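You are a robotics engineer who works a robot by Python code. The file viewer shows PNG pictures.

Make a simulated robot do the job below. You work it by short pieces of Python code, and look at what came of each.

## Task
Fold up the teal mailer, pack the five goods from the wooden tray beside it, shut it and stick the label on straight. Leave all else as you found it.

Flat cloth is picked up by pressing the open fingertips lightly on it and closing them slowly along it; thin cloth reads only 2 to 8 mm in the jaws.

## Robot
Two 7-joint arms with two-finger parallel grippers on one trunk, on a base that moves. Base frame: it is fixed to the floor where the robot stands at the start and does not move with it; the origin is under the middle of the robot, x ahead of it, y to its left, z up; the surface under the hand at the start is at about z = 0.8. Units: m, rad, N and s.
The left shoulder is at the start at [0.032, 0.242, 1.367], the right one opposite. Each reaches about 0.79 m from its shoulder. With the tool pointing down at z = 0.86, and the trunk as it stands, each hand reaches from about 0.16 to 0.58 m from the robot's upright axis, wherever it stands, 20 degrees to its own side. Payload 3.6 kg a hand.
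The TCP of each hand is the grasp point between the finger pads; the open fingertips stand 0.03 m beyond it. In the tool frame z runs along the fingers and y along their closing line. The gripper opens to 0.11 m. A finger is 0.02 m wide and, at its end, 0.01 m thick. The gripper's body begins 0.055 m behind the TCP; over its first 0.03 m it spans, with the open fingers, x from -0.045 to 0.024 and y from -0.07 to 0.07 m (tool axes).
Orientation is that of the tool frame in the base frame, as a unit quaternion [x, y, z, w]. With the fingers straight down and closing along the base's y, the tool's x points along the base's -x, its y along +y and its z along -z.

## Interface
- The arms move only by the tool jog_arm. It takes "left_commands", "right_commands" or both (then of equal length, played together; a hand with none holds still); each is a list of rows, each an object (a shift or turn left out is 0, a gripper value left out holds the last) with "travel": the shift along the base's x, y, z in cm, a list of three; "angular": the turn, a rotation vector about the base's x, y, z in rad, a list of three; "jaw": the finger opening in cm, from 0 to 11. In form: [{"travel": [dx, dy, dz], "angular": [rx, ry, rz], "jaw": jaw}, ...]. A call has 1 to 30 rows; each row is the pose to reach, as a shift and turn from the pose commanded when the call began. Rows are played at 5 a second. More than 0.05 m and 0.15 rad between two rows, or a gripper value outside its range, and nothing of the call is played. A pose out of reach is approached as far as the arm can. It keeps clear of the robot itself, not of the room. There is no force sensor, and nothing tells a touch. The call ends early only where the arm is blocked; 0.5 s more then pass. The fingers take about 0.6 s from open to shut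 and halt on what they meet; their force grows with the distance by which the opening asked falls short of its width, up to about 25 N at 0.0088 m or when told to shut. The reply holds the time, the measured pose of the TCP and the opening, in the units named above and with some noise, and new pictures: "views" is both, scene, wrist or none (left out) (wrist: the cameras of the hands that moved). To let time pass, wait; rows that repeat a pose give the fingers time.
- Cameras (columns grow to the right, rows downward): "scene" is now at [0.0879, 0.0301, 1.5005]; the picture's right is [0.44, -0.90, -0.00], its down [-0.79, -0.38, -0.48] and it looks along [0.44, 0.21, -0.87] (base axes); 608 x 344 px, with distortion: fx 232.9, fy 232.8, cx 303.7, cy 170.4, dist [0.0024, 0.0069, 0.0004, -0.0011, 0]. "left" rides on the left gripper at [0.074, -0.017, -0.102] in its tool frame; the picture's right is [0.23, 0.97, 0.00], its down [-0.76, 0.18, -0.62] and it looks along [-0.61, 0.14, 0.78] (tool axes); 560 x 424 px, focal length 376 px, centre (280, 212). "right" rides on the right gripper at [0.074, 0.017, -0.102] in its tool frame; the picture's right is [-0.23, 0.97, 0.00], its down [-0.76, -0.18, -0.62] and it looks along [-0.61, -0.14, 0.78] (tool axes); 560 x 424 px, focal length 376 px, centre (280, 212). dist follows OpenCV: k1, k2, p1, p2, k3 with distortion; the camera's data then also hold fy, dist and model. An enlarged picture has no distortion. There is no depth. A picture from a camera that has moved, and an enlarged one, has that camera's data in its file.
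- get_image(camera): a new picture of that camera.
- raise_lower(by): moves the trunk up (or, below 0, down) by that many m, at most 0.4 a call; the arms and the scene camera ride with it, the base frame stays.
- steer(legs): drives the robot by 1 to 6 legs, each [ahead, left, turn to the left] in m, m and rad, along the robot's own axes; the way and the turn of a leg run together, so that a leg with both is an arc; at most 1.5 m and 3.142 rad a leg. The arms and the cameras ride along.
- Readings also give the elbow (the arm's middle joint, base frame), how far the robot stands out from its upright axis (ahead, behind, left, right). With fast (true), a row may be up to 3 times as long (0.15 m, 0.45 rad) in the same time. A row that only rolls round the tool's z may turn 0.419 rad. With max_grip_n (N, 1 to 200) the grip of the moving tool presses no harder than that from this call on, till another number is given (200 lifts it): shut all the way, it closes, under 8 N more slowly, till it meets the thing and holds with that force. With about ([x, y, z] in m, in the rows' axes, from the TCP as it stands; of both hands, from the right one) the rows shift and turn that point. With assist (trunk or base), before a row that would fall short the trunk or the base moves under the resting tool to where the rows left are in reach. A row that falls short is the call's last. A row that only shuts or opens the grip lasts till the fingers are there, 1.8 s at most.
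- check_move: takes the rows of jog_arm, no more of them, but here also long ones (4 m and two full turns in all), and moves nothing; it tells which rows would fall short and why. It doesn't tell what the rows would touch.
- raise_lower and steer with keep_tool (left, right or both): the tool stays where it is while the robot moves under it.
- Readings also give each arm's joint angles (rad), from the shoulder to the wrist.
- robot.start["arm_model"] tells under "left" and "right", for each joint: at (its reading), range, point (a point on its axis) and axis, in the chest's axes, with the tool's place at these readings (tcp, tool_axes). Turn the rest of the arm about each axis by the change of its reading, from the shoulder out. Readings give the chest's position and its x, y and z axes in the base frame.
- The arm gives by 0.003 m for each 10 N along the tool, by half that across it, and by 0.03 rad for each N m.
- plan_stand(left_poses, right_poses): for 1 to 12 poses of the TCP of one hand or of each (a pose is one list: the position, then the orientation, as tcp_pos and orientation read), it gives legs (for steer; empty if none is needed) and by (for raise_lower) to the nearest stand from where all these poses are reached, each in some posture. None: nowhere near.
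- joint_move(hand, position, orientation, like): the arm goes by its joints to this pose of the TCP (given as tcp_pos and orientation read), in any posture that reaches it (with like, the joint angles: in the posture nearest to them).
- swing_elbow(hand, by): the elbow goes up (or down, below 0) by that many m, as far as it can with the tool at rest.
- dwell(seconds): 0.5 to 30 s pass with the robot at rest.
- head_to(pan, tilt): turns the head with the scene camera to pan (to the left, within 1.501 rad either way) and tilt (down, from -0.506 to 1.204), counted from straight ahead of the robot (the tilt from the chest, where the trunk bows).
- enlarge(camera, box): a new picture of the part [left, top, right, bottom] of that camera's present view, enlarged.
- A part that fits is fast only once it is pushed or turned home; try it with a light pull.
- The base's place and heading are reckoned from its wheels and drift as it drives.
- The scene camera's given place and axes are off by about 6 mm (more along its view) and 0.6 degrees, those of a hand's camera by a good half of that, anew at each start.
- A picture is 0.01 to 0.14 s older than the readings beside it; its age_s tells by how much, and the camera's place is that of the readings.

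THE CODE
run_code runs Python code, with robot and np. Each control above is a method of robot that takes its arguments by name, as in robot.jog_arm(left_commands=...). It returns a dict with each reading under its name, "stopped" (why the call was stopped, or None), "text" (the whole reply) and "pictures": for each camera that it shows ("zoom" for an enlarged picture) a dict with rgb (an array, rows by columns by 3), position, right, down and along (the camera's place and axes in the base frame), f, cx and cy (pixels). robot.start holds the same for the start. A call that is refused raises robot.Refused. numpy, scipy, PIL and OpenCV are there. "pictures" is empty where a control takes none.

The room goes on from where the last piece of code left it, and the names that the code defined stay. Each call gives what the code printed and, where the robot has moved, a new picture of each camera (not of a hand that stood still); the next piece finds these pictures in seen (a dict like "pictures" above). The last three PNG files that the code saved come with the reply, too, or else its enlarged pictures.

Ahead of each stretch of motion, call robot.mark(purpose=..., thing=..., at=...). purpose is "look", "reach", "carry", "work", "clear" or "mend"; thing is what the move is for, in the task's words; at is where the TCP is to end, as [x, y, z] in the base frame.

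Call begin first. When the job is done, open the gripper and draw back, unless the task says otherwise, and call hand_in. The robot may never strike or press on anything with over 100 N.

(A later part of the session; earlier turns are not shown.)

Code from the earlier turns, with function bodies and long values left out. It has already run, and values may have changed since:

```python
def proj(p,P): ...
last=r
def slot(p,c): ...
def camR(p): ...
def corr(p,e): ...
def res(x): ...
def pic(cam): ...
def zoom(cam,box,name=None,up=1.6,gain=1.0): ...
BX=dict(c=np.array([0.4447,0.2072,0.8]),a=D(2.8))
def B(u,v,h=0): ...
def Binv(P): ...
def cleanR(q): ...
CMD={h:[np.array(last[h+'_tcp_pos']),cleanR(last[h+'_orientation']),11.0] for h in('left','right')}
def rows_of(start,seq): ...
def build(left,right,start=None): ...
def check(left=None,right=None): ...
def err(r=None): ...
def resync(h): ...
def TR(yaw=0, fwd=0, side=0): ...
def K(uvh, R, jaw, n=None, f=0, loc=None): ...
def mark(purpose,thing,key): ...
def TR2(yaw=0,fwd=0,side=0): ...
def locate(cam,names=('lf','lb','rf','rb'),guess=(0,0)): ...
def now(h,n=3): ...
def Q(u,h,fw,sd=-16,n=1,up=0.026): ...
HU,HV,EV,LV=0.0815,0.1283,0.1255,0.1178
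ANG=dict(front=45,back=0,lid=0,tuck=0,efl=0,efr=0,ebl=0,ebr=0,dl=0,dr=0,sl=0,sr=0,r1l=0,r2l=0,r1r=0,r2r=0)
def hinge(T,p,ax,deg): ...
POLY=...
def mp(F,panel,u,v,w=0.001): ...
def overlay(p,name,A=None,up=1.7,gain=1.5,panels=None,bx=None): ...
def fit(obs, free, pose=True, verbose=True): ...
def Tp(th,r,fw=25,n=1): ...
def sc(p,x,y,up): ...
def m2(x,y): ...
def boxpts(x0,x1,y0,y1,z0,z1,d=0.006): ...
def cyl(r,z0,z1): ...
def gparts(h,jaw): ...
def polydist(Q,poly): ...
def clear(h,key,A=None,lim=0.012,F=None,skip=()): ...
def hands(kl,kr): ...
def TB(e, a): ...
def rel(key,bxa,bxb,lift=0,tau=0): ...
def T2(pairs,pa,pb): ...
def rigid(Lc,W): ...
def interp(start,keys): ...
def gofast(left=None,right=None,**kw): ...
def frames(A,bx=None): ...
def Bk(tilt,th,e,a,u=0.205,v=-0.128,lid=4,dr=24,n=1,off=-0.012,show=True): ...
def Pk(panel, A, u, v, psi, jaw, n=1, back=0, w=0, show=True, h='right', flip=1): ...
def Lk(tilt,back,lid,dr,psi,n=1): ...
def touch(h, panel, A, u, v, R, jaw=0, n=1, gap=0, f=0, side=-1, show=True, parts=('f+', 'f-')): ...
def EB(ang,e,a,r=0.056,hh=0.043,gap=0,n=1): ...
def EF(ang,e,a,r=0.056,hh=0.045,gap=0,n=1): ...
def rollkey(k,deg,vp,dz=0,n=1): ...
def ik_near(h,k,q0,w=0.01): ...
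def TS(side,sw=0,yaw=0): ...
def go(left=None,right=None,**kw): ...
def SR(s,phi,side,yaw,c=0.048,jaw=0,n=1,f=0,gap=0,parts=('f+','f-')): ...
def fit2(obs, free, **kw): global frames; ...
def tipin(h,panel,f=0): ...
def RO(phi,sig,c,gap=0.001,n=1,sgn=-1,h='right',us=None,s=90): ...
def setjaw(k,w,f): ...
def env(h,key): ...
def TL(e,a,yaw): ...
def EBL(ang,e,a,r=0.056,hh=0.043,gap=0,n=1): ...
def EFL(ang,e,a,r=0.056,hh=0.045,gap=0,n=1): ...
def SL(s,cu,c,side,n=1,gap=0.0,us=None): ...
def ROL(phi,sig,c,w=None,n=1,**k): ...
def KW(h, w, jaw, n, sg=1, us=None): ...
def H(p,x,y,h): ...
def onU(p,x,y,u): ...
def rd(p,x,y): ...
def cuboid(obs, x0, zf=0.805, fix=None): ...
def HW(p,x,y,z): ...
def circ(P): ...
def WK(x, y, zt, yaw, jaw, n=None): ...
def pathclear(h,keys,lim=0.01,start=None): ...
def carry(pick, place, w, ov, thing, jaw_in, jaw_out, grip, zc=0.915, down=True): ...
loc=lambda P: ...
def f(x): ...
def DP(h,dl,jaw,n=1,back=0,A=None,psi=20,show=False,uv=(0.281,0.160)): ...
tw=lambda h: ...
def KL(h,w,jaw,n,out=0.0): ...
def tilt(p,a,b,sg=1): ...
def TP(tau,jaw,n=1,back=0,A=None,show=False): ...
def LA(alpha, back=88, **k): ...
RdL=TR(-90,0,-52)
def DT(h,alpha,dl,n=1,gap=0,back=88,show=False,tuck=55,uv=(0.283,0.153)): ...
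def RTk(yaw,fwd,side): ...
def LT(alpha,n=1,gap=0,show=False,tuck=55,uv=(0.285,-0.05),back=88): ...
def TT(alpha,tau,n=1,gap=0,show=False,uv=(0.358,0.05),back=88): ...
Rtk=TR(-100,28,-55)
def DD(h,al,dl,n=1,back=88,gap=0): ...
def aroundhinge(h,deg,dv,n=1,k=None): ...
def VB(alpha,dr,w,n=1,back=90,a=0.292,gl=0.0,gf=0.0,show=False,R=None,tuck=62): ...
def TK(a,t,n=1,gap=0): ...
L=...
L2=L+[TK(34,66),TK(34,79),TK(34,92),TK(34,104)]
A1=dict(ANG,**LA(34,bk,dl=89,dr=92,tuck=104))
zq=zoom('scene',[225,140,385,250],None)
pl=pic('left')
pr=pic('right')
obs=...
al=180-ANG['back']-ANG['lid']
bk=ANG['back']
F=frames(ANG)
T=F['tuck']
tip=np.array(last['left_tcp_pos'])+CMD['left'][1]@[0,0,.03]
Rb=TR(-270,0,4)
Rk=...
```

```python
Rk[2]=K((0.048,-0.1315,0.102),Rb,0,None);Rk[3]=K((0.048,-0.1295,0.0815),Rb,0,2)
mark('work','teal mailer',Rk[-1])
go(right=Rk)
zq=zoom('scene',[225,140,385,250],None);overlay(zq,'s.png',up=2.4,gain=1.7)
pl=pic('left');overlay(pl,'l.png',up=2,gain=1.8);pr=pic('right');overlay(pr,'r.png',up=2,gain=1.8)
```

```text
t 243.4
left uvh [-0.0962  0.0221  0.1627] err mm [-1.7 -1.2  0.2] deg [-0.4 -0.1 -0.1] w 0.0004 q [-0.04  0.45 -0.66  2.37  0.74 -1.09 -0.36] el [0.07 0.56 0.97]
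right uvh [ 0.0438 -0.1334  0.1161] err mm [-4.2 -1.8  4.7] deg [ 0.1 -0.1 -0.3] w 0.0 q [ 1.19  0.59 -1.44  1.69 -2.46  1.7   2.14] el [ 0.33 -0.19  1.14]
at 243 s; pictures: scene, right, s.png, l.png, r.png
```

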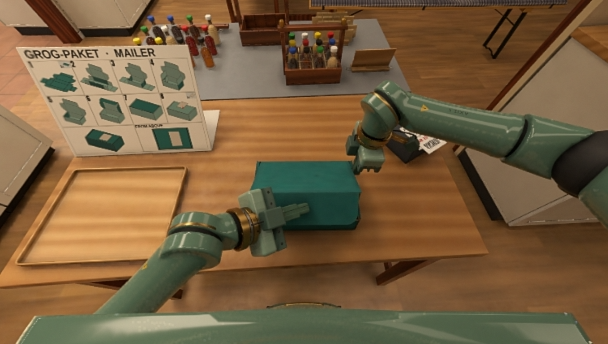

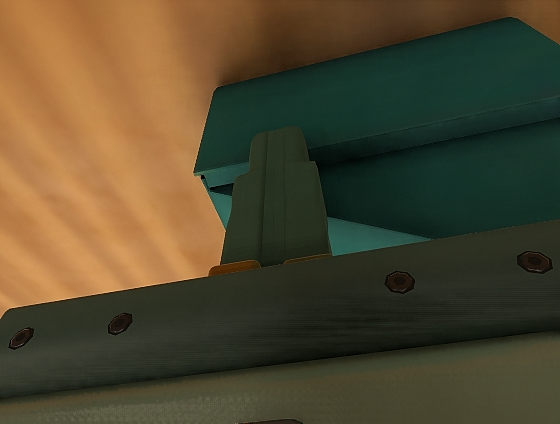

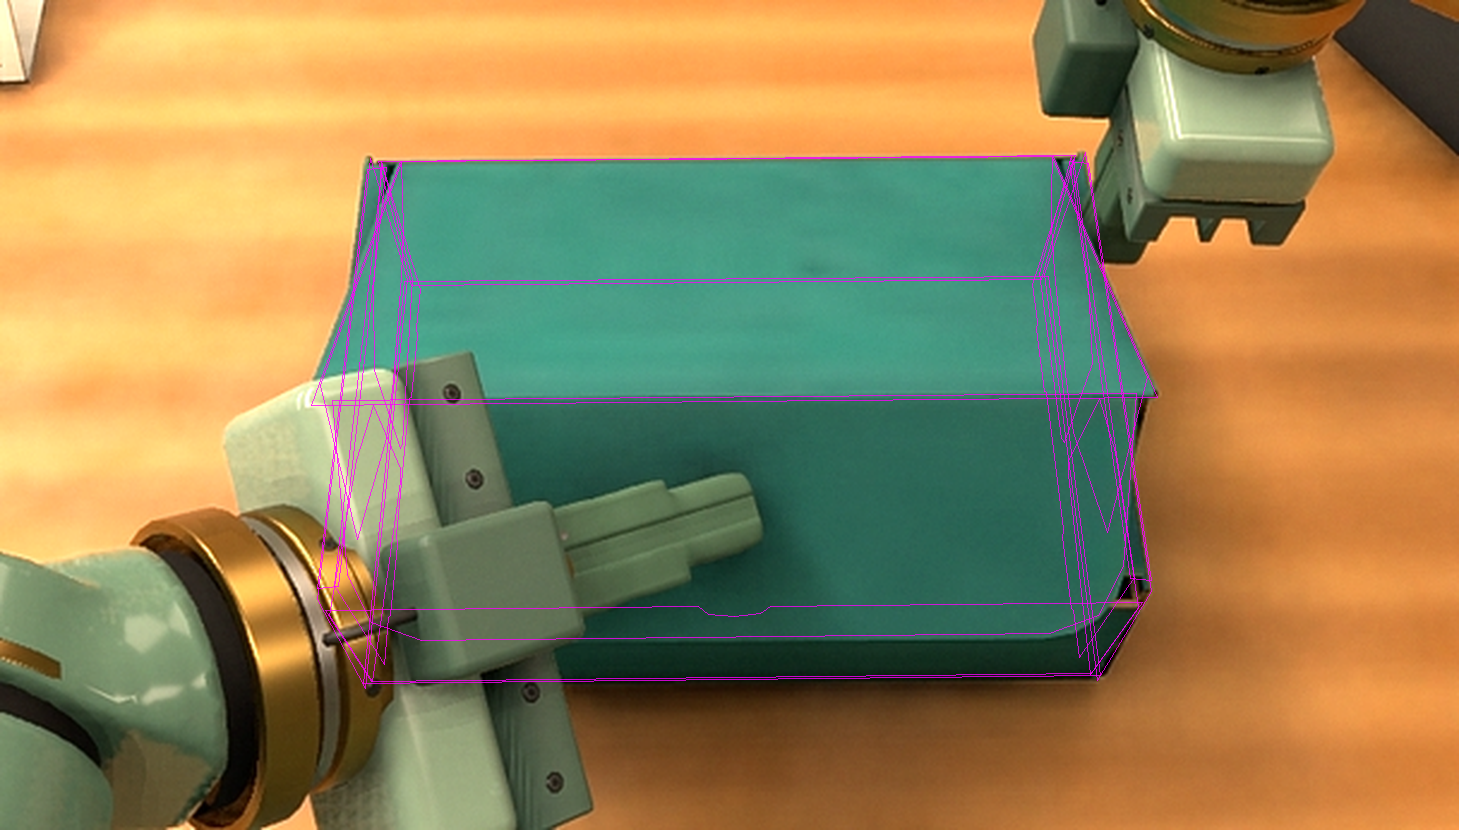

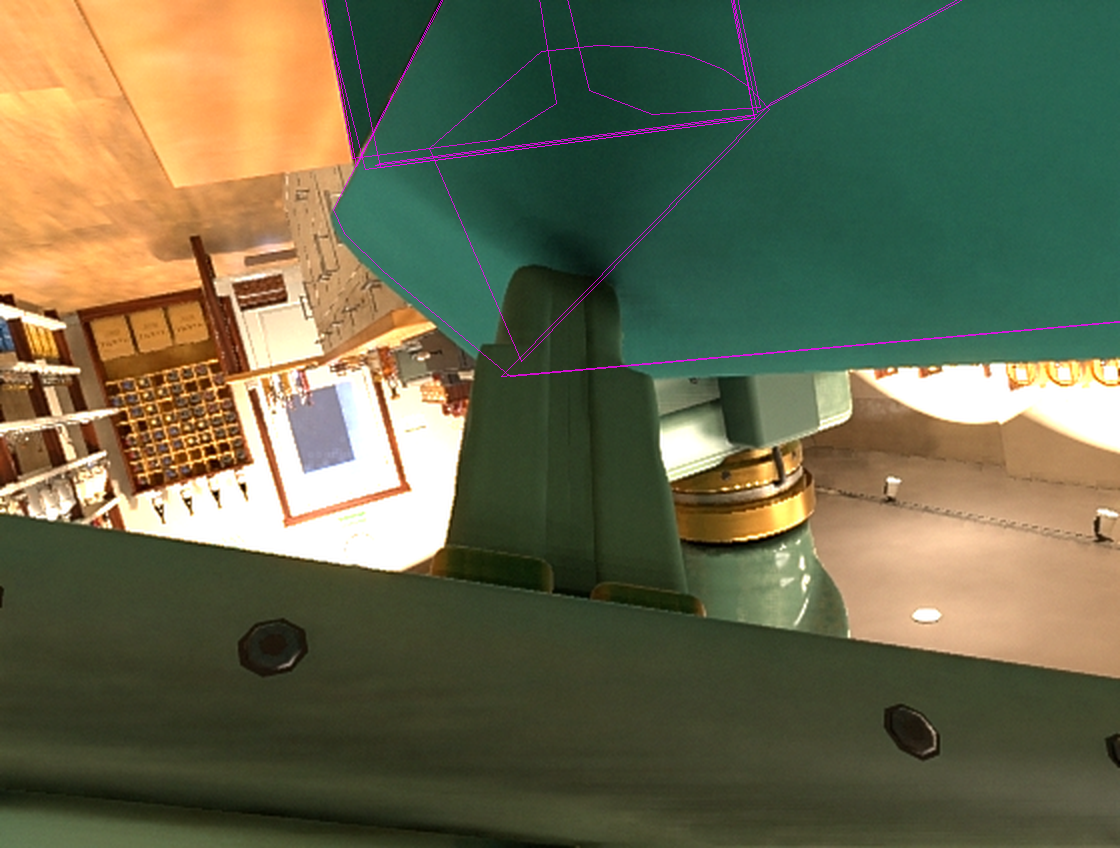

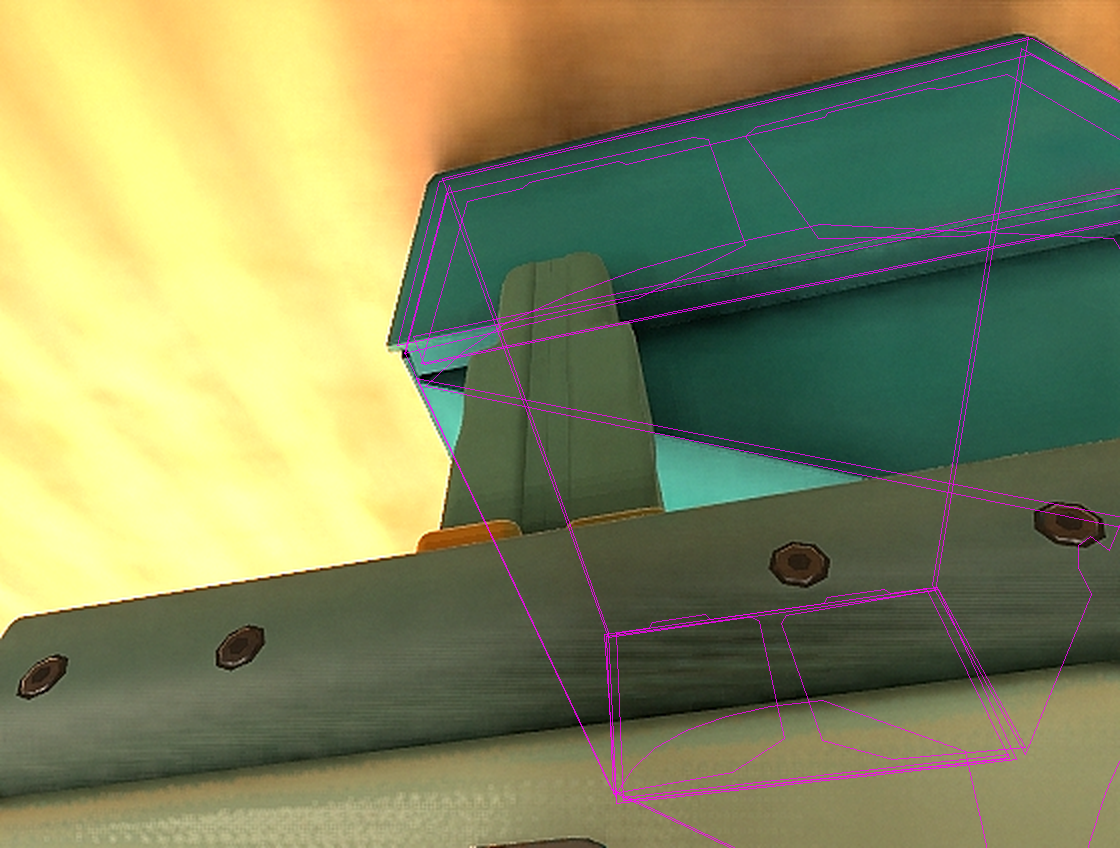

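```python
import inspect
ps=pic('scene');pl=pic('left');pr=pic('right')
c=proj(ps,[B(0,0,0.08)])[0];print(c)
zs=zoom('scene',[c[0]-75,c[1]-50,c[0]+75,c[1]+50],'s.png',1.6,1.3);zs['up']=1.6
overlay(pl,'l.png',panels=['lid','tuck','front','cl','cr'],gain=1.2);overlay(pr,'r.png',panels=['lid','tuck','front','cl','cr'],gain=1.2)
print(POLY)
```

```text
[305.1265942  188.34479998]
{'base': [(-0.0815, -0.1283), (-0.0815, 0.1283), (0.0815, 0.1283), (0.0815, -0.1283)], 'front': [(-0.0815, -0.1255), (-0.1647, -0.1255), (-0.1647, -0.011), (-0.157, -0.008), (-0.154, 0), (-0.157, 0.008), (-0.1647, 0.011), (-0.1647, 0.1255), (-0.0815, 0.1255)], 'back': [(0.0815, -0.1255), (0.164, -0.1255), (0.164, 0.1255), (0.0815, 0.1255)], 'lid': [(0.164, -0.1178), (0.3255, -0.1178), (0.3255, 0.1178), (0.164, 0.1178)], 'tuck': [(0.3255, -0.112), (0.38, -0.112), (0.396, -0.106), (0.402, -0.092), (0.402, 0.092), (0.396, 0.106), (0.38, 0.112), (0.3255, 0.112)], 'efl': [(-0.0845, 0.1255), (-0.0845, 0.199), (-0.088, 0.2027), (-0.1465, 0.2027), (-0.1587, 0.178), (-0.1625, 0.1255)], 'ebl': [(0.0845, 0.1255), (0.0845, 0.199), (0.088, 0.2027), (0.1465, 0.2027), (0.1587, 0.178), (0.1625, 0.1255)], 'dl': [(0.167, 0.1178), (0.169, 0.13), (0.174, 0.142), (0.184, 0.155), (0.198, 0.168), (0.214, 0.18), (0.234, 0.191), (0.2905, 0.191), (0.3165, 0.1178)], 'sl': [(-0.083, 0.1283), (-0.083, 0.212), (0.083, 0.212), (0.083, 0.1283)], 'r1l': [(-0.079, 0.212), (-0.079, 0.219), (0.079, 0.219), (0.079, 0.212)], 'r2l': [(-0.079, 0.219), (-0.076, 0.3), (-0.059, 0.3), (-0.057, 0.303), (-0.03, 0.303), (-0.028, 0.3), (0.028, 0.3), (0.03, 0.303), (0.057, 0.303), (0.059, 0.3), (0.076, 0.3), (0.079, 0.219)], 'efr': [(-0.0845, -0.1255), (-0.0845, -0.199), (-0.088, -0.2027), (-0.1465, -0.2027), (-0.1587, -0.178), (-0.1625, -0.1255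)], 'ebr': [(0.0845, -0.1255), (0.0845, -0.199), (0.088, -0.2027), (0.1465, -0.2027), (0.1587, -0.178), (0.1625, -0.1255)], 'dr': [(0.167, -0.1178), (0.169, -0.13), (0.174, -0.142), (0.184, -0.155), (0.198, -0.168), (0.214, -0.18), (0.234, -0.191), (0.2905, -0.191), (0.3165, -0.1178)], 'sr': [(-0.083, -0.1283), (-0.083, -0.212), (0.083, -0.212), (0.083, -0.1283)], 'r1r': [(-0.079, -0.212), (-0.079, -0.219), (0.079, -0.219), (0.079, -0.212)], 'r2r': [(-0.079, -0.219), (-0.076, -0.3), (-0.059, -0.3), (-0.057, -0.303), (-0.03, -0.303), (-0.028, -0.3), (0.028, -0.3), (0.03, -0.303), (0.057, -0.303), (0.059, -0.3), (0.076, -0.3), (0.079, -0.219)]}
at 243 s; pictures: s.png, l.png, r.png
```

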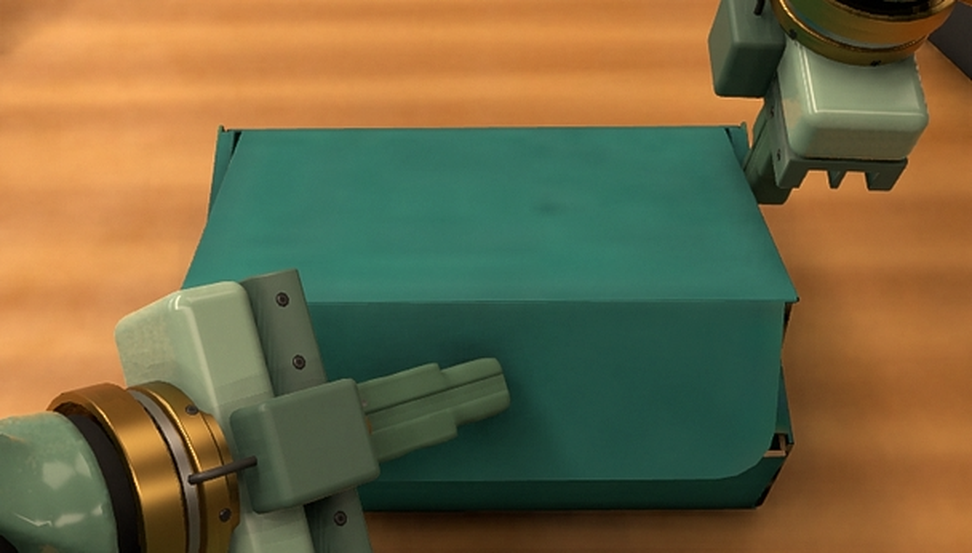

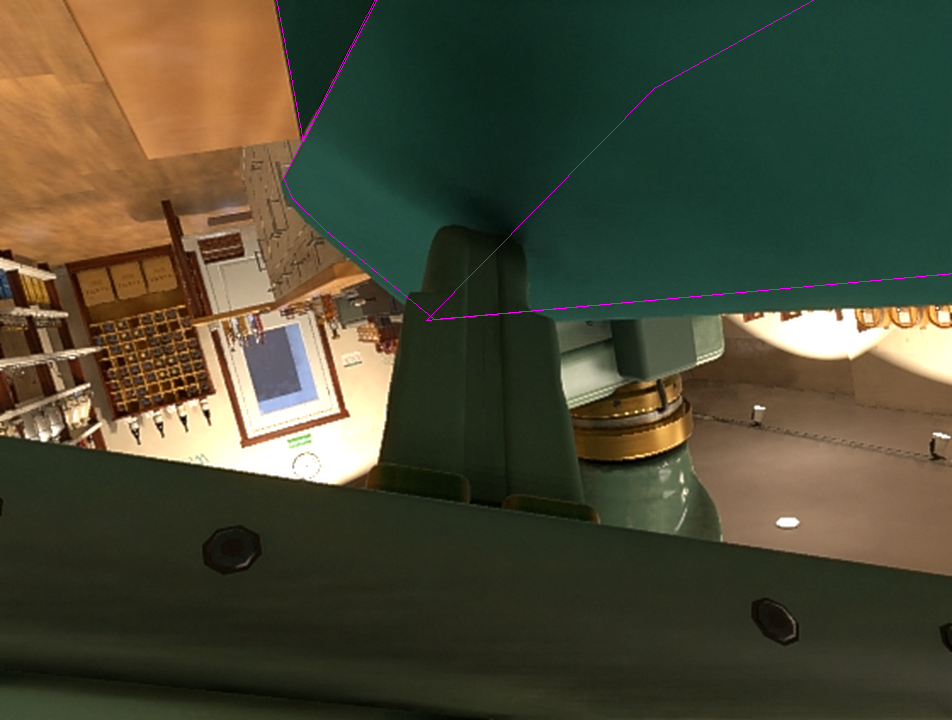

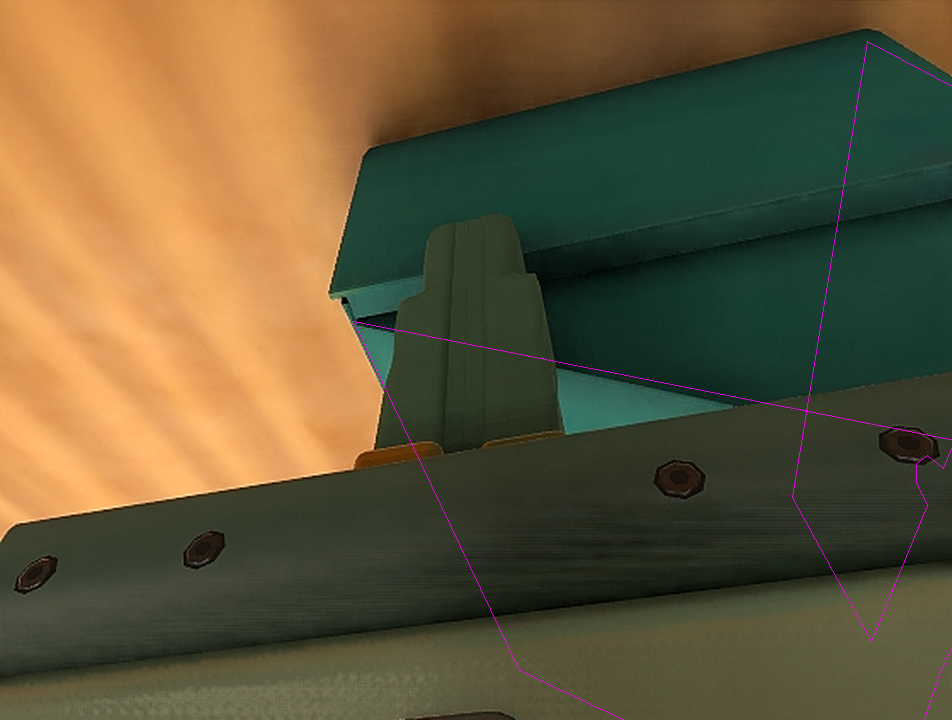

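```python
uvT=(0.355,0.0)
def tipuh(a,t):
    A=dict(ANG);A.update(LA(a,bk,tuck=t));F=frames(A);return Binv(mp(F,'tuck',0.402,0)).round(4),Binv(mp(F,'front',-0.1647,0.05)).round(4)
for a,t in [(30,82),(31,90),(32,98),(32,105),(30,105),(28,105),(26,104),(21,102),(15,98)]:
    k=TK(a,t);print(a,t,tipuh(a,t),'finger',Binv(k[0]+k[1]@[0,0,.03]).round(4))
print(Binv(CMD['left'][0]+CMD['left'][1]@[0,0,.03]));err()
print(ps['position'])
```

```text
30 82 (array([-0.1027, -0.    ,  0.1033]), array([-0.0863,  0.05  ,  0.0841])) finger [-0.0835 -0.      0.148 ]
31 90 (array([-0.0935,  0.    ,  0.1006]), array([-0.0863,  0.05  ,  0.0841])) finger [-0.0802  0.      0.1474]
32 98 (array([-0.0837,  0.    ,  0.0988]), array([-0.0863,  0.05  ,  0.0841])) finger [-0.0763  0.      0.1469]
32 105 (array([-0.0749,  0.    ,  0.0956]), array([-0.0863,  0.05  ,  0.0841])) finger [-0.0735  0.      0.1443]
30 105 (array([-0.0752,  0.    ,  0.0901]), array([-0.0863,  0.05  ,  0.0841])) finger [-0.0755 -0.      0.1388]
28 105 (array([-0.0753,  0.    ,  0.0845]), array([-0.0863,  0.05  ,  0.0841])) finger [-0.0773  0.      0.1332]
26 104 (array([-0.0766, -0.    ,  0.0792]), array([-0.0863,  0.05  ,  0.0841])) finger [-0.0794 -0.      0.1279]
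21 102 (array([-0.0783,  0.    ,  0.0656]), array([-0.0863,  0.05  ,  0.0841])) finger [-0.0835  0.      0.1141]
15 98 (array([-0.0808,  0.    ,  0.0492]), array([-0.0863,  0.05  ,  0.0841])) finger [-0.0877  0.      0.0974]
[-0.08072587  0.0013808   0.14731297]
left uvh [-0.0962  0.0221  0.1627] err mm [-1.7 -1.2  0.2] deg [-0.4 -0.1 -0.1] w 0.0004 q [-0.04  0.45 -0.66  2.37  0.74 -1.09 -0.36] el [0.07 0.56 0.97]
right uvh [ 0.0438 -0.1334  0.1161] err mm [-4.2 -1.8  4.7] deg [ 0.1 -0.1 -0.3] w 0.0 q [ 1.19  0.59 -1.44  1.69 -2.46  1.7   2.14] el [ 0.33 -0.19  1.14]
[0.15655341 0.20129564 1.39945594]
at 243 s; pictures: none, as the robot has not moved
```

```python
def TKb(a,t,n=1,du=0.0017):
    k=TK(a,t,n);return (k[0]+np.array([du,0,0]),k[1],k[2],k[3])
ks=[TKb(31,94,2),TKb(31,105,3)]
mark('work','mailer tuck flap',ks[-1]);go(left=ks);err()
ps=pic('scene');c=proj(ps,[B(0,0,0.08)])[0]
zs=zoom('scene',[c[0]-75,c[1]-50,c[0]+75,c[1]+50]);ANG.update(LA(31,bk,tuck=105));overlay(zs,'s.png',up=1.6,gain=1.3,panels=['lid','tuck','front'])
pl=pic('left');overlay(pl,'l.png',panels=['lid','tuck','front'],gain=1.4)
```

```text
t 244.6
left uvh [-0.09    0.0214  0.1582] err mm [-3.4 -0.5  1.4] deg [-0.5 -0.1 -0.1] w 0.0004 q [-0.01  0.45 -0.66  2.34  0.76 -1.08 -0.37] el [0.08 0.56 0.97]
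right uvh [ 0.0437 -0.1333  0.1161] err mm [-4.3 -1.7  4.7] deg [ 0.1 -0.2 -0.4] w 0.0 q [ 1.19  0.59 -1.44  1.7  -2.46  1.7   2.14] el [ 0.33 -0.19  1.14]
left uvh [-0.09    0.0214  0.1582] err mm [-3.4 -0.5  1.4] deg [-0.5 -0.1 -0.1] w 0.0004 q [-0.01  0.45 -0.66  2.34  0.76 -1.08 -0.37] el [0.08 0.56 0.97]
right uvh [ 0.0437 -0.1333  0.1161] err mm [-4.3 -1.7  4.7] deg [ 0.1 -0.2 -0.4] w 0.0 q [ 1.19  0.59 -1.44  1.7  -2.46  1.7   2.14] el [ 0.33 -0.19  1.14]
at 245 s; pictures: scene, left, s.png, l.png
```

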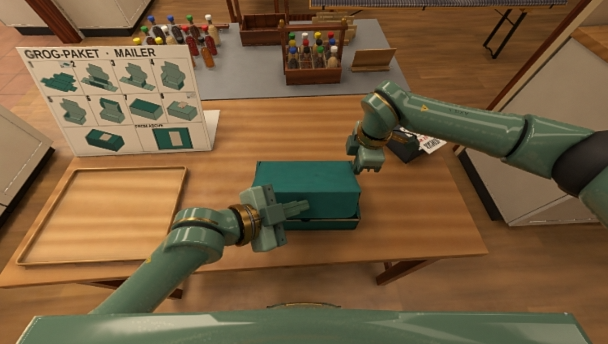

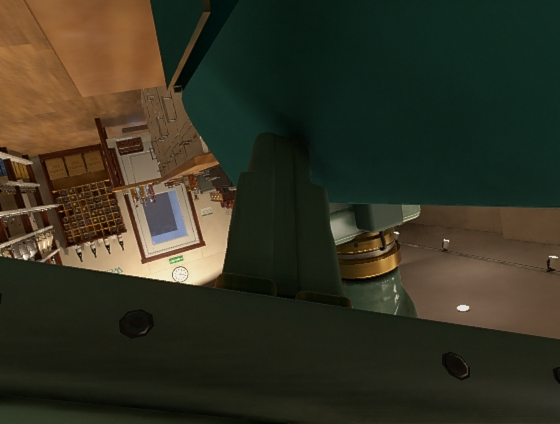

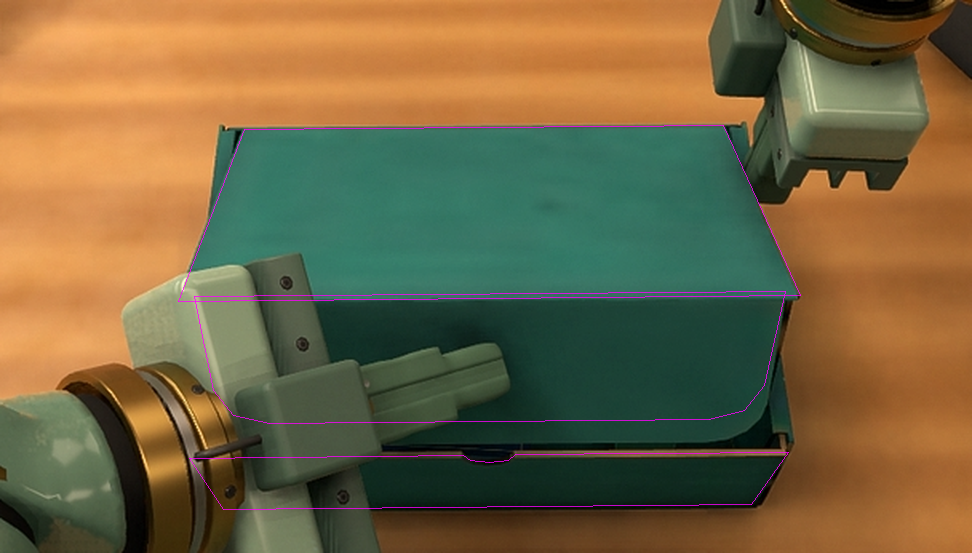

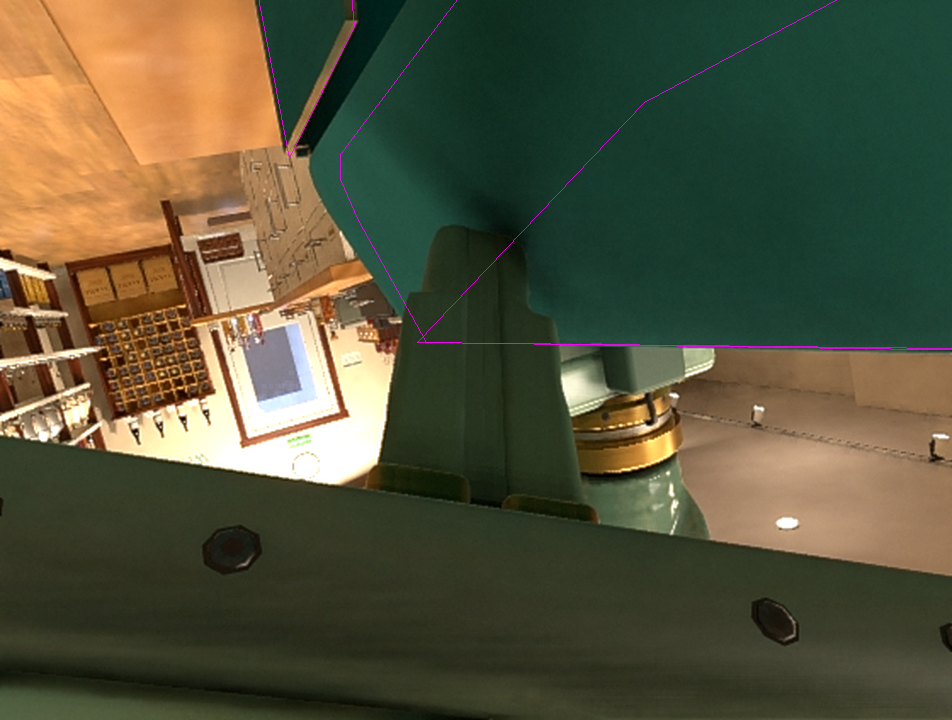

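```python
A0=dict(ANG);B0=dict(BX)
fit([(zs,799,298,'lid',0.3255,-0.1178),(zs,716,440,'tuck',0.402,-0.092),(zs,787,453,'front',-0.1647,-0.1255),(zs,755,506,'front',-0.083,-EV),(zs,224,509,'front',-0.083,EV),(zs,727,127,'lid',0.164,-0.1178),(zs,243,130,'lid',0.164,0.1178)],['back','lid','tuck','front'])
F=frames(ANG);print(Binv(mp(F,'tuck',0.402,0)),Binv(mp(F,'front',-0.1647,0.05)),180-ANG['back']-ANG['lid'])
overlay(pl,'l.png',panels=['lid','tuck','front'],gain=1.4)
ANG.update(A0);BX.update(B0)
```

```text
c [0.4391 0.1939 0.8   ] a -0.12 {'back': 88.8, 'lid': 60.1, 'tuck': 97.4, 'front': 86.4} res mm [1.  0.9 0.9 1.  0.4 0.9 1.2]
[-0.08488767 -0.          0.09644135] [-0.08575629  0.05        0.08409708] 31.101074669285687
at 245 s; pictures: l.png
```

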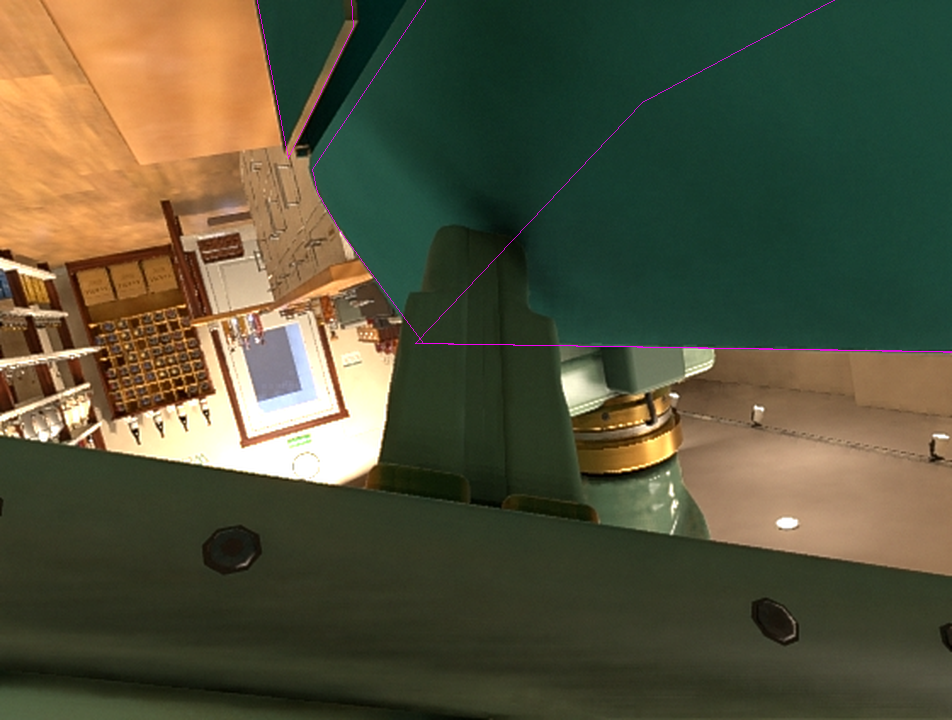

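```python
ks=[TKb(30.5,104,2,du=0.0052),TKb(28,103.5,2,du=0.0052),TKb(25,102,2,du=0.0052)]
mark('work','mailer tuck flap',ks[-1]);go(left=ks,quiet=True);err()
ps=pic('scene');c=proj(ps,[B(0,0,0.08)])[0]
zs=zoom('scene',[c[0]-75,c[1]-50,c[0]+75,c[1]+50]);ANG.update(LA(25,bk,tuck=102));overlay(zs,'s.png',up=1.6,gain=1.3,panels=['lid','tuck','front'])
pl=pic('left');overlay(pl,'l.png',panels=['lid','tuck','front'],gain=1.4)
```

```text
left uvh [-0.0916  0.0222  0.1419] err mm [-1.9  0.3  1. ] deg [-0.7  0.1 -0.4] w 0.0004 q [-0.04  0.45 -0.66  2.3   0.75 -1.01 -0.44] el [0.07 0.56 0.97]
right uvh [ 0.0438 -0.1333  0.1161] err mm [-4.2 -1.7  4.7] deg [ 0.1 -0.2 -0.4] w 0.0 q [ 1.19  0.59 -1.44  1.7  -2.46  1.71  2.14] el [ 0.33 -0.2   1.14]
at 246 s; pictures: scene, left, s.png, l.png
```

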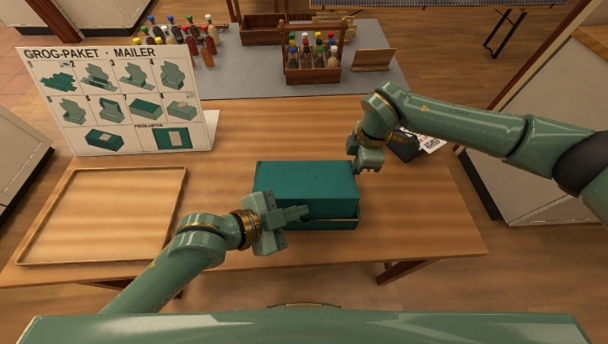

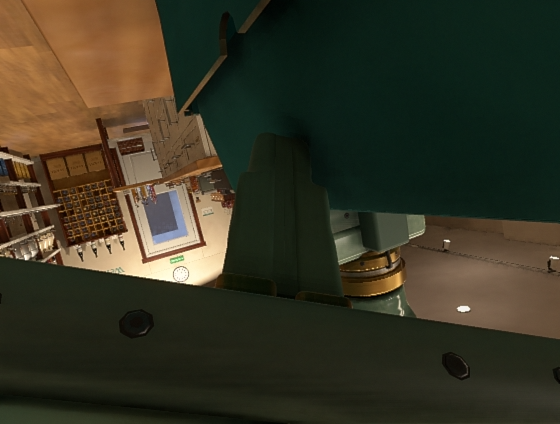

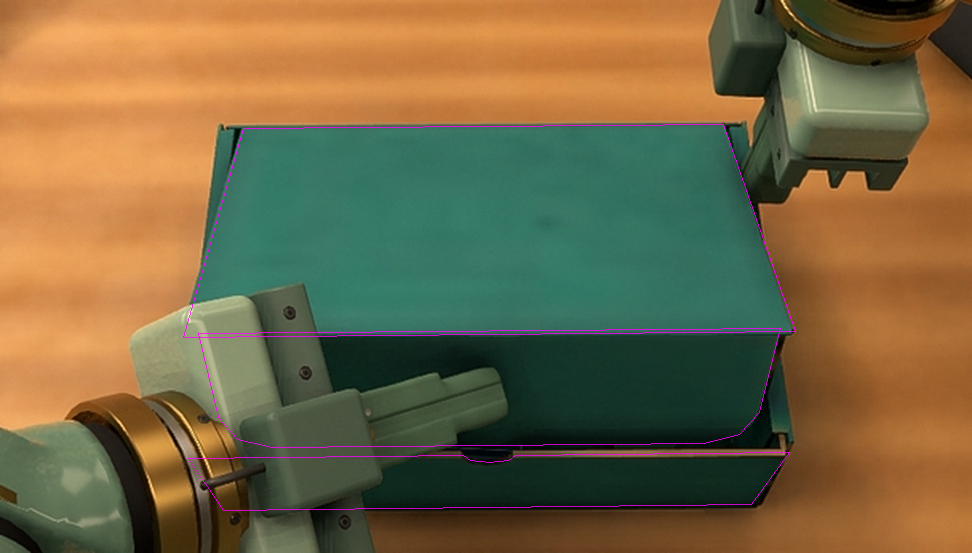

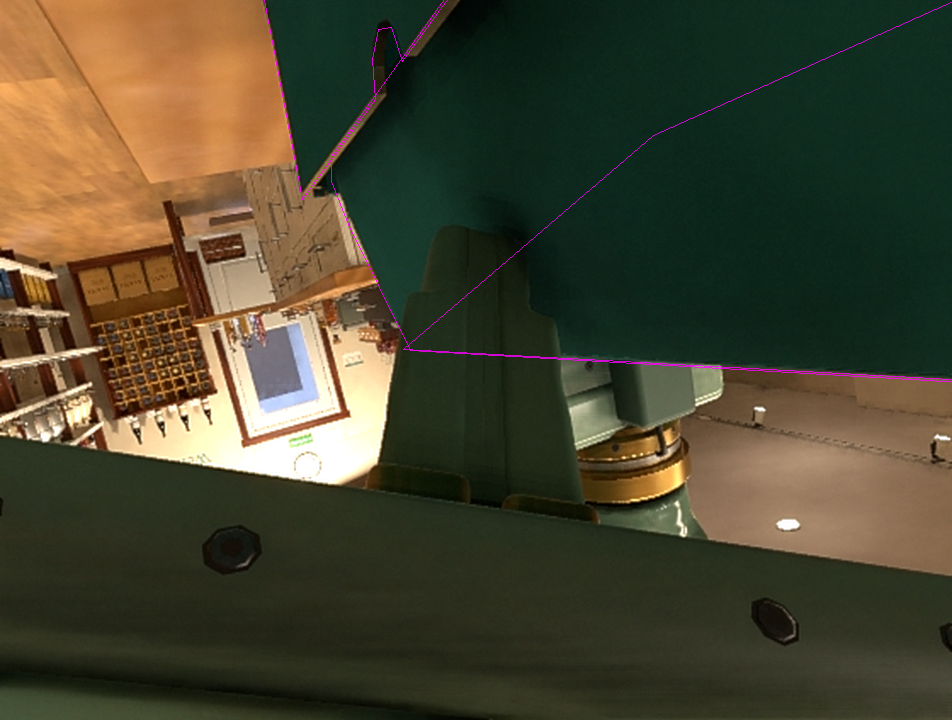

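```python
from scipy.optimize import brentq
def tau_for(a,u):return brentq(lambda t:tipuh0(a,t)-u,70,120)
def tipuh0(a,t):
    A=dict(ANG);A.update(LA(a,bk,tuck=t));return Binv(mp(frames(A),'tuck',0.402,0))[0]
for a in (25,22,19,17,15):print(a,round(tau_for(a,-0.081),1),round(tau_for(a,-0.084),1))
ks=[TKb(21,tau_for(21,-0.081),2,du=0.0047),TKb(17,tau_for(17,-0.082),2,du=0.0045)]
A=dict(ANG);A.update(LA(17,bk,tuck=96));print(Binv(ks[-1][0]+ks[-1][1]@[0,0,.03]),clear('left',ks[-1],A))
mark('work','mailer lid',ks[-1]);go(left=ks,quiet=True);err()
ps=pic('scene');c=proj(ps,[B(0,0,0.08)])[0]
zs=zoom('scene',[c[0]-75,c[1]-50,c[0]+75,c[1]+50]);ANG.update(LA(17,bk,tuck=96));overlay(zs,'s.png',up=1.6,gain=1.3,panels=['lid','tuck','front'])
pl=pic('left');overlay(pl,'l.png',panels=['lid','tuck','front'],gain=1.4)
```

```text
25 100.6 98.2
22 100.1 97.8
19 99.4 97.1
17 98.7 96.4
15 97.9 95.6
[-0.08273381  0.00000031  0.10341481] {'f+:lid': 10, 'f+:tuck': -1, 'f-:front': 10, 'f-:tuck': 2}
left uvh [-0.0987  0.0219  0.1199] err mm [-2.2  0.   1.3] deg [-0.5 -0.1  0.1] w 0.0004 q [-0.08  0.46 -0.68  2.25  0.7  -0.92 -0.49] el [0.06 0.56 0.97]
right uvh [ 0.0438 -0.1333  0.1161] err mm [-4.2 -1.7  4.7] deg [-0.  -0.2 -0.4] w 0.0 q [ 1.19  0.59 -1.44  1.7  -2.46  1.71  2.14] el [ 0.33 -0.2   1.14]
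at 247 s; pictures: scene, left, s.png, l.png
```

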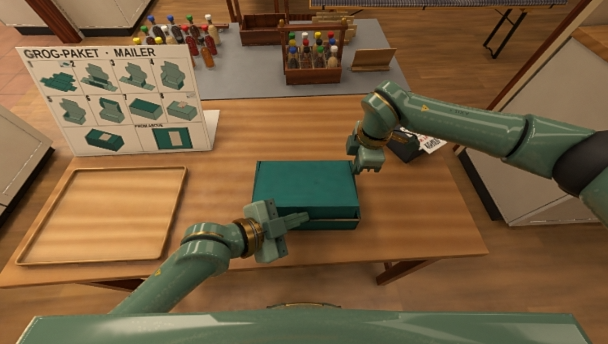

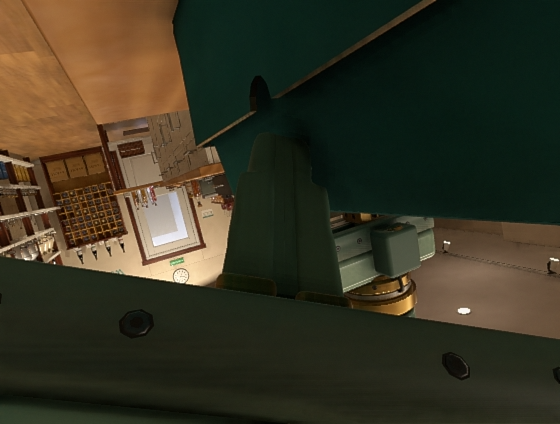

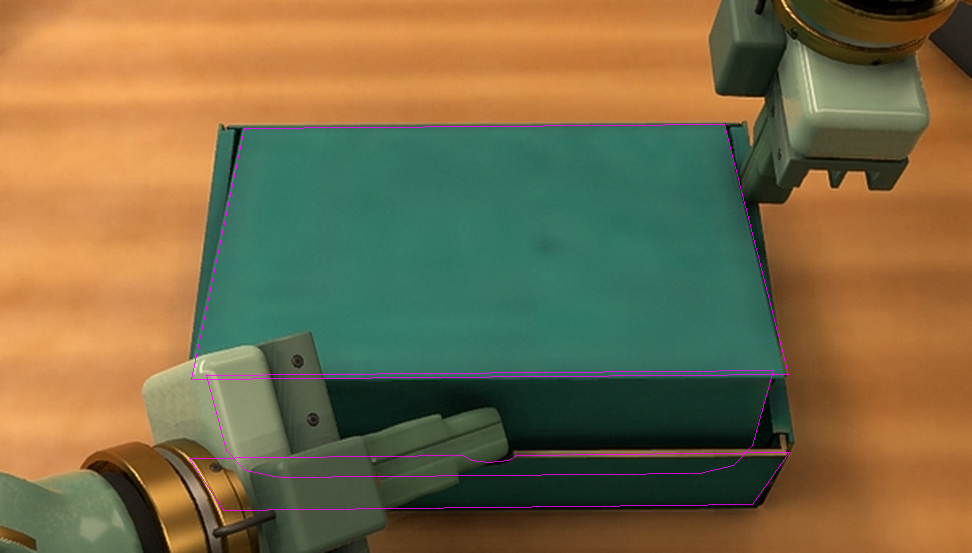

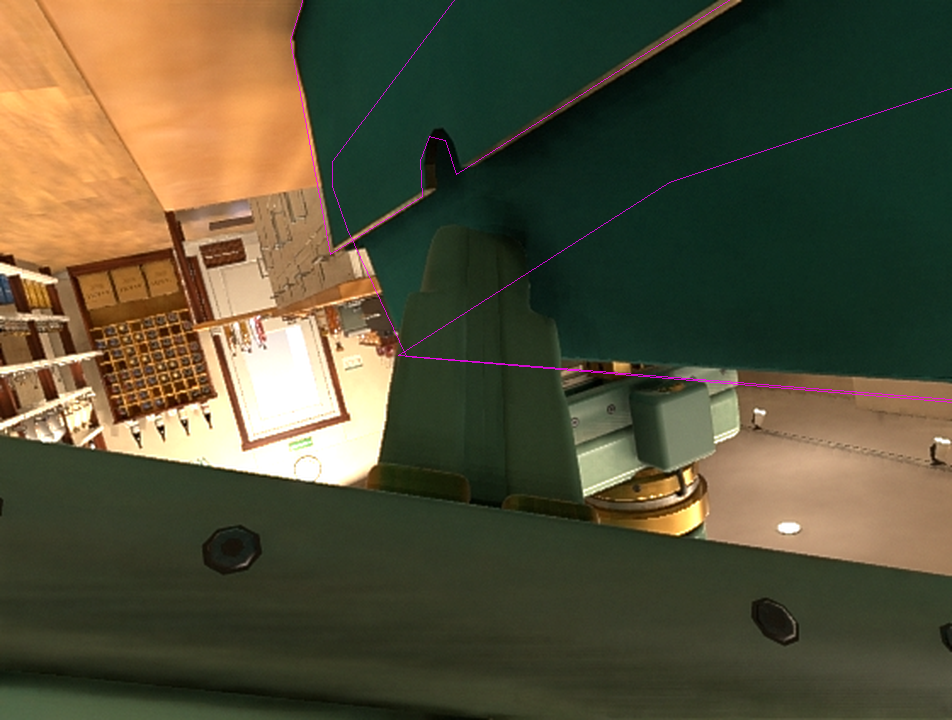

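```python
def LB(alpha,n=1,gap=0,uv=(0.305,-0.02)):return touch('right','lid',LA(alpha,bk,tuck=95),uv[0],uv[1],Rb,0,n,gap=gap,show=False)
ANG.update(LA(16.5,bk,tuck=95))
kr=[K((0.04,-0.131,0.115),Rb,0,2),K((-0.02,-0.08,0.14),Rb,0,2),LB(16.5,2,gap=0.012),LB(16.5,1)]
for k in kr:print(Binv(k[0]+k[1]@[0,0,.03]).round(3),hands(CMD['left'],k),clear('right',k,ANG))
print(check(right=kr))
for a in(10,5,0,-1):k=LB(a);print(a,Binv(k[0]+k[1]@[0,0,.03]).round(4))
```

```text
[ 0.04  -0.131  0.115] 145 {}
[-0.02 -0.08  0.14] 85 {}
[-0.047 -0.02   0.139] 32 {}
[-0.05  -0.02   0.128] 21 {'f+:lid': 0, 'f+:tuck': 10, 'f-:lid': 3}
7 rows; every row is in reach
{'stopped': None, 'text': 'every row is in reach', 'every row is in reach': '', 'pictures': {}}
10 [-0.0548 -0.02    0.1113]
5 [-0.0568 -0.02    0.0983]
0 [-0.0575 -0.02    0.0852]
-1 [-0.0575 -0.02    0.0829]
at 247 s; pictures: scene
```

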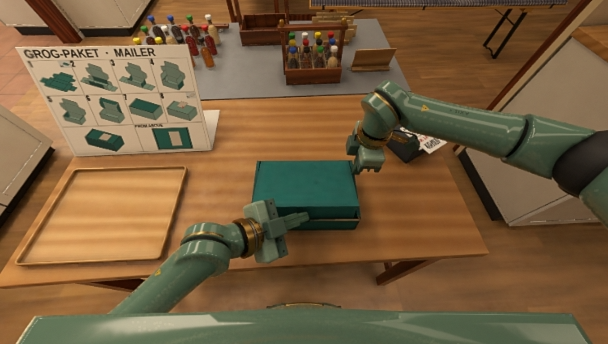

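```python
uvL=(0.305,-0.025)
kr=[K((0.04,-0.131,0.115),Rb,0,2),K((-0.02,-0.08,0.14),Rb,0,2),LB(16.5,2,gap=0.012,uv=uvL),LB(16.5,1,uv=uvL)]
mark('reach','mailer lid',kr[-1]);go(right=kr,quiet=True)
kl=[K((-0.10,0.012,0.108),Rtk,0,2),K((-0.115,0.08,0.135),Rtk,0,2),K((-0.115,0.15,0.16),Rtk,0,2)]
kr=[LB(16,2,uv=uvL),LB(11,2,uv=uvL),LB(5,2,uv=uvL)]
print([hands(a,b) for a,b in zip(kl,kr)])
mark('work','mailer lid',kr[-1]);go(left=kl,right=kr,quiet=True);err()
ps=pic('scene');c=proj(ps,[B(0,0,0.08)])[0]
zs=zoom('scene',[c[0]-75,c[1]-50,c[0]+75,c[1]+50]);ANG.update(LA(5,bk,tuck=90));overlay(zs,'s.png',up=1.6,gain=1.3,panels=['lid','front'])
pl=pic('left');overlay(pl,'l.png',panels=['lid','front'],gain=1.4)
```

```text
[40, 97, 139]
left uvh [-0.1302  0.1718  0.1751] err mm [-1.4 -0.1 -0.1] deg [-0.2  0.1  0. ] w 0.0004 q [-0.44  1.16 -0.28  2.51  0.94 -0.46 -0.53] el [0.04 0.72 1.13]
right uvh [-0.0598 -0.0271  0.1267] err mm [-3.   0.  -1.5] deg [ 0.1 -0.1 -0.4] w 0.0 q [ 1.16  0.39 -1.52  1.96 -2.64  1.87  2.52] el [ 0.35 -0.13  1.12]
at 251 s; pictures: scene, right, left, s.png, l.png
```

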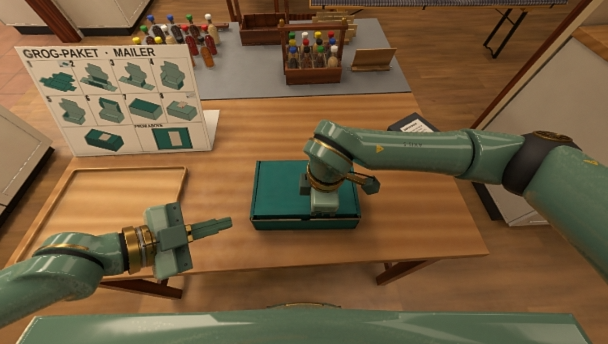

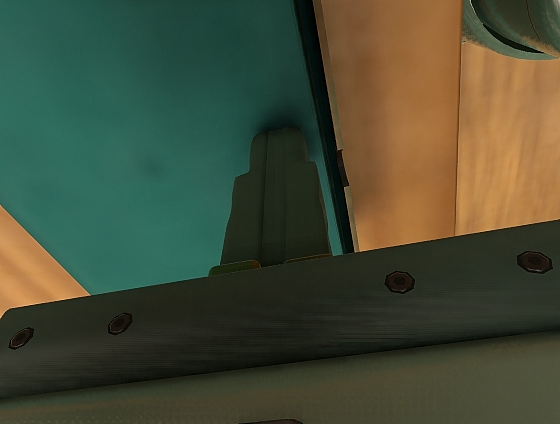

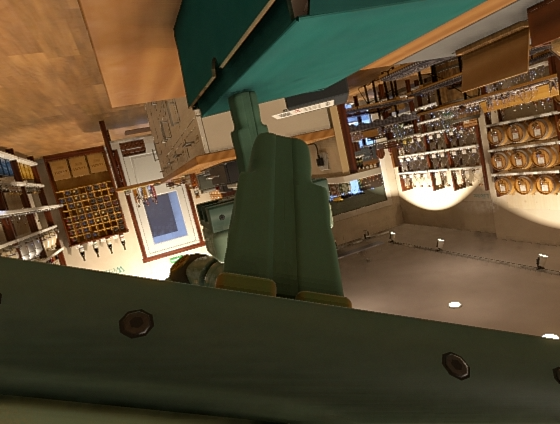

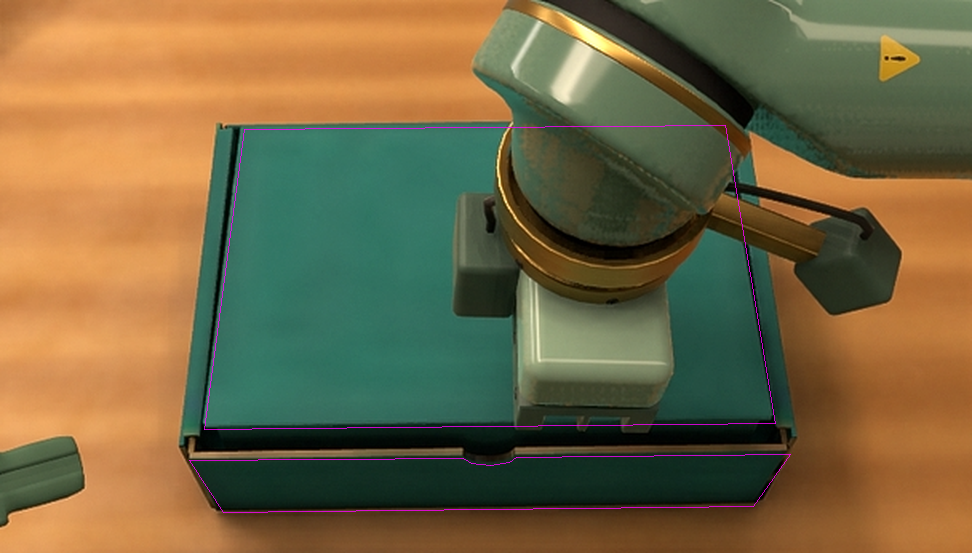

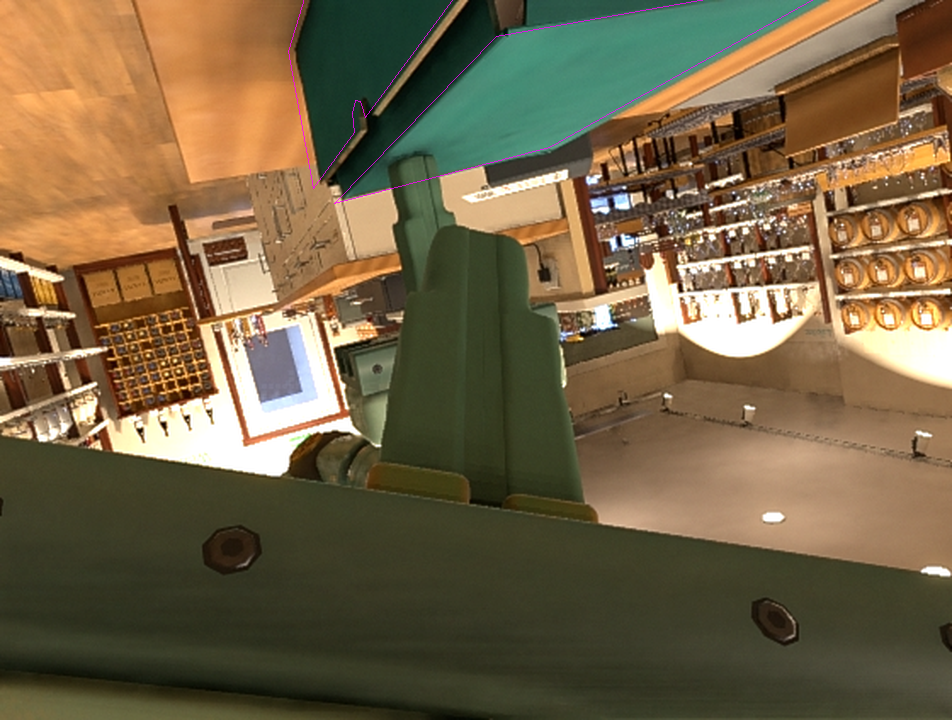

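```python
kr=[LB(0,3,uv=uvL)]
mark('work','mailer lid',kr[-1]);go(right=kr,quiet=True);err()
ps=pic('scene');c=proj(ps,[B(0,0,0.08)])[0]
zs=zoom('scene',[c[0]-75,c[1]-50,c[0]+75,c[1]+50]);ANG.update(LA(0,bk,tuck=88));overlay(zs,'s.png',up=1.6,gain=1.3,panels=['lid','front'])
zl=zoom('left',[140,0,420,140],'l.png',1.8,1.6)
```

```text
left uvh [-0.1305  0.1718  0.1748] err mm [-1.7 -0.1 -0.4] deg [-0.2  0.   0.1] w 0.0004 q [-0.44  1.15 -0.28  2.51  0.94 -0.47 -0.53] el [0.04 0.72 1.13]
right uvh [-0.0603 -0.0264  0.1144] err mm [-2.8  0.7 -0.7] deg [ 0.1 -0.1 -0.4] w 0.0 q [ 1.14  0.38 -1.53  1.94 -2.66  1.84  2.52] el [ 0.34 -0.13  1.11]
at 252 s; pictures: scene, right, s.png, l.png
```

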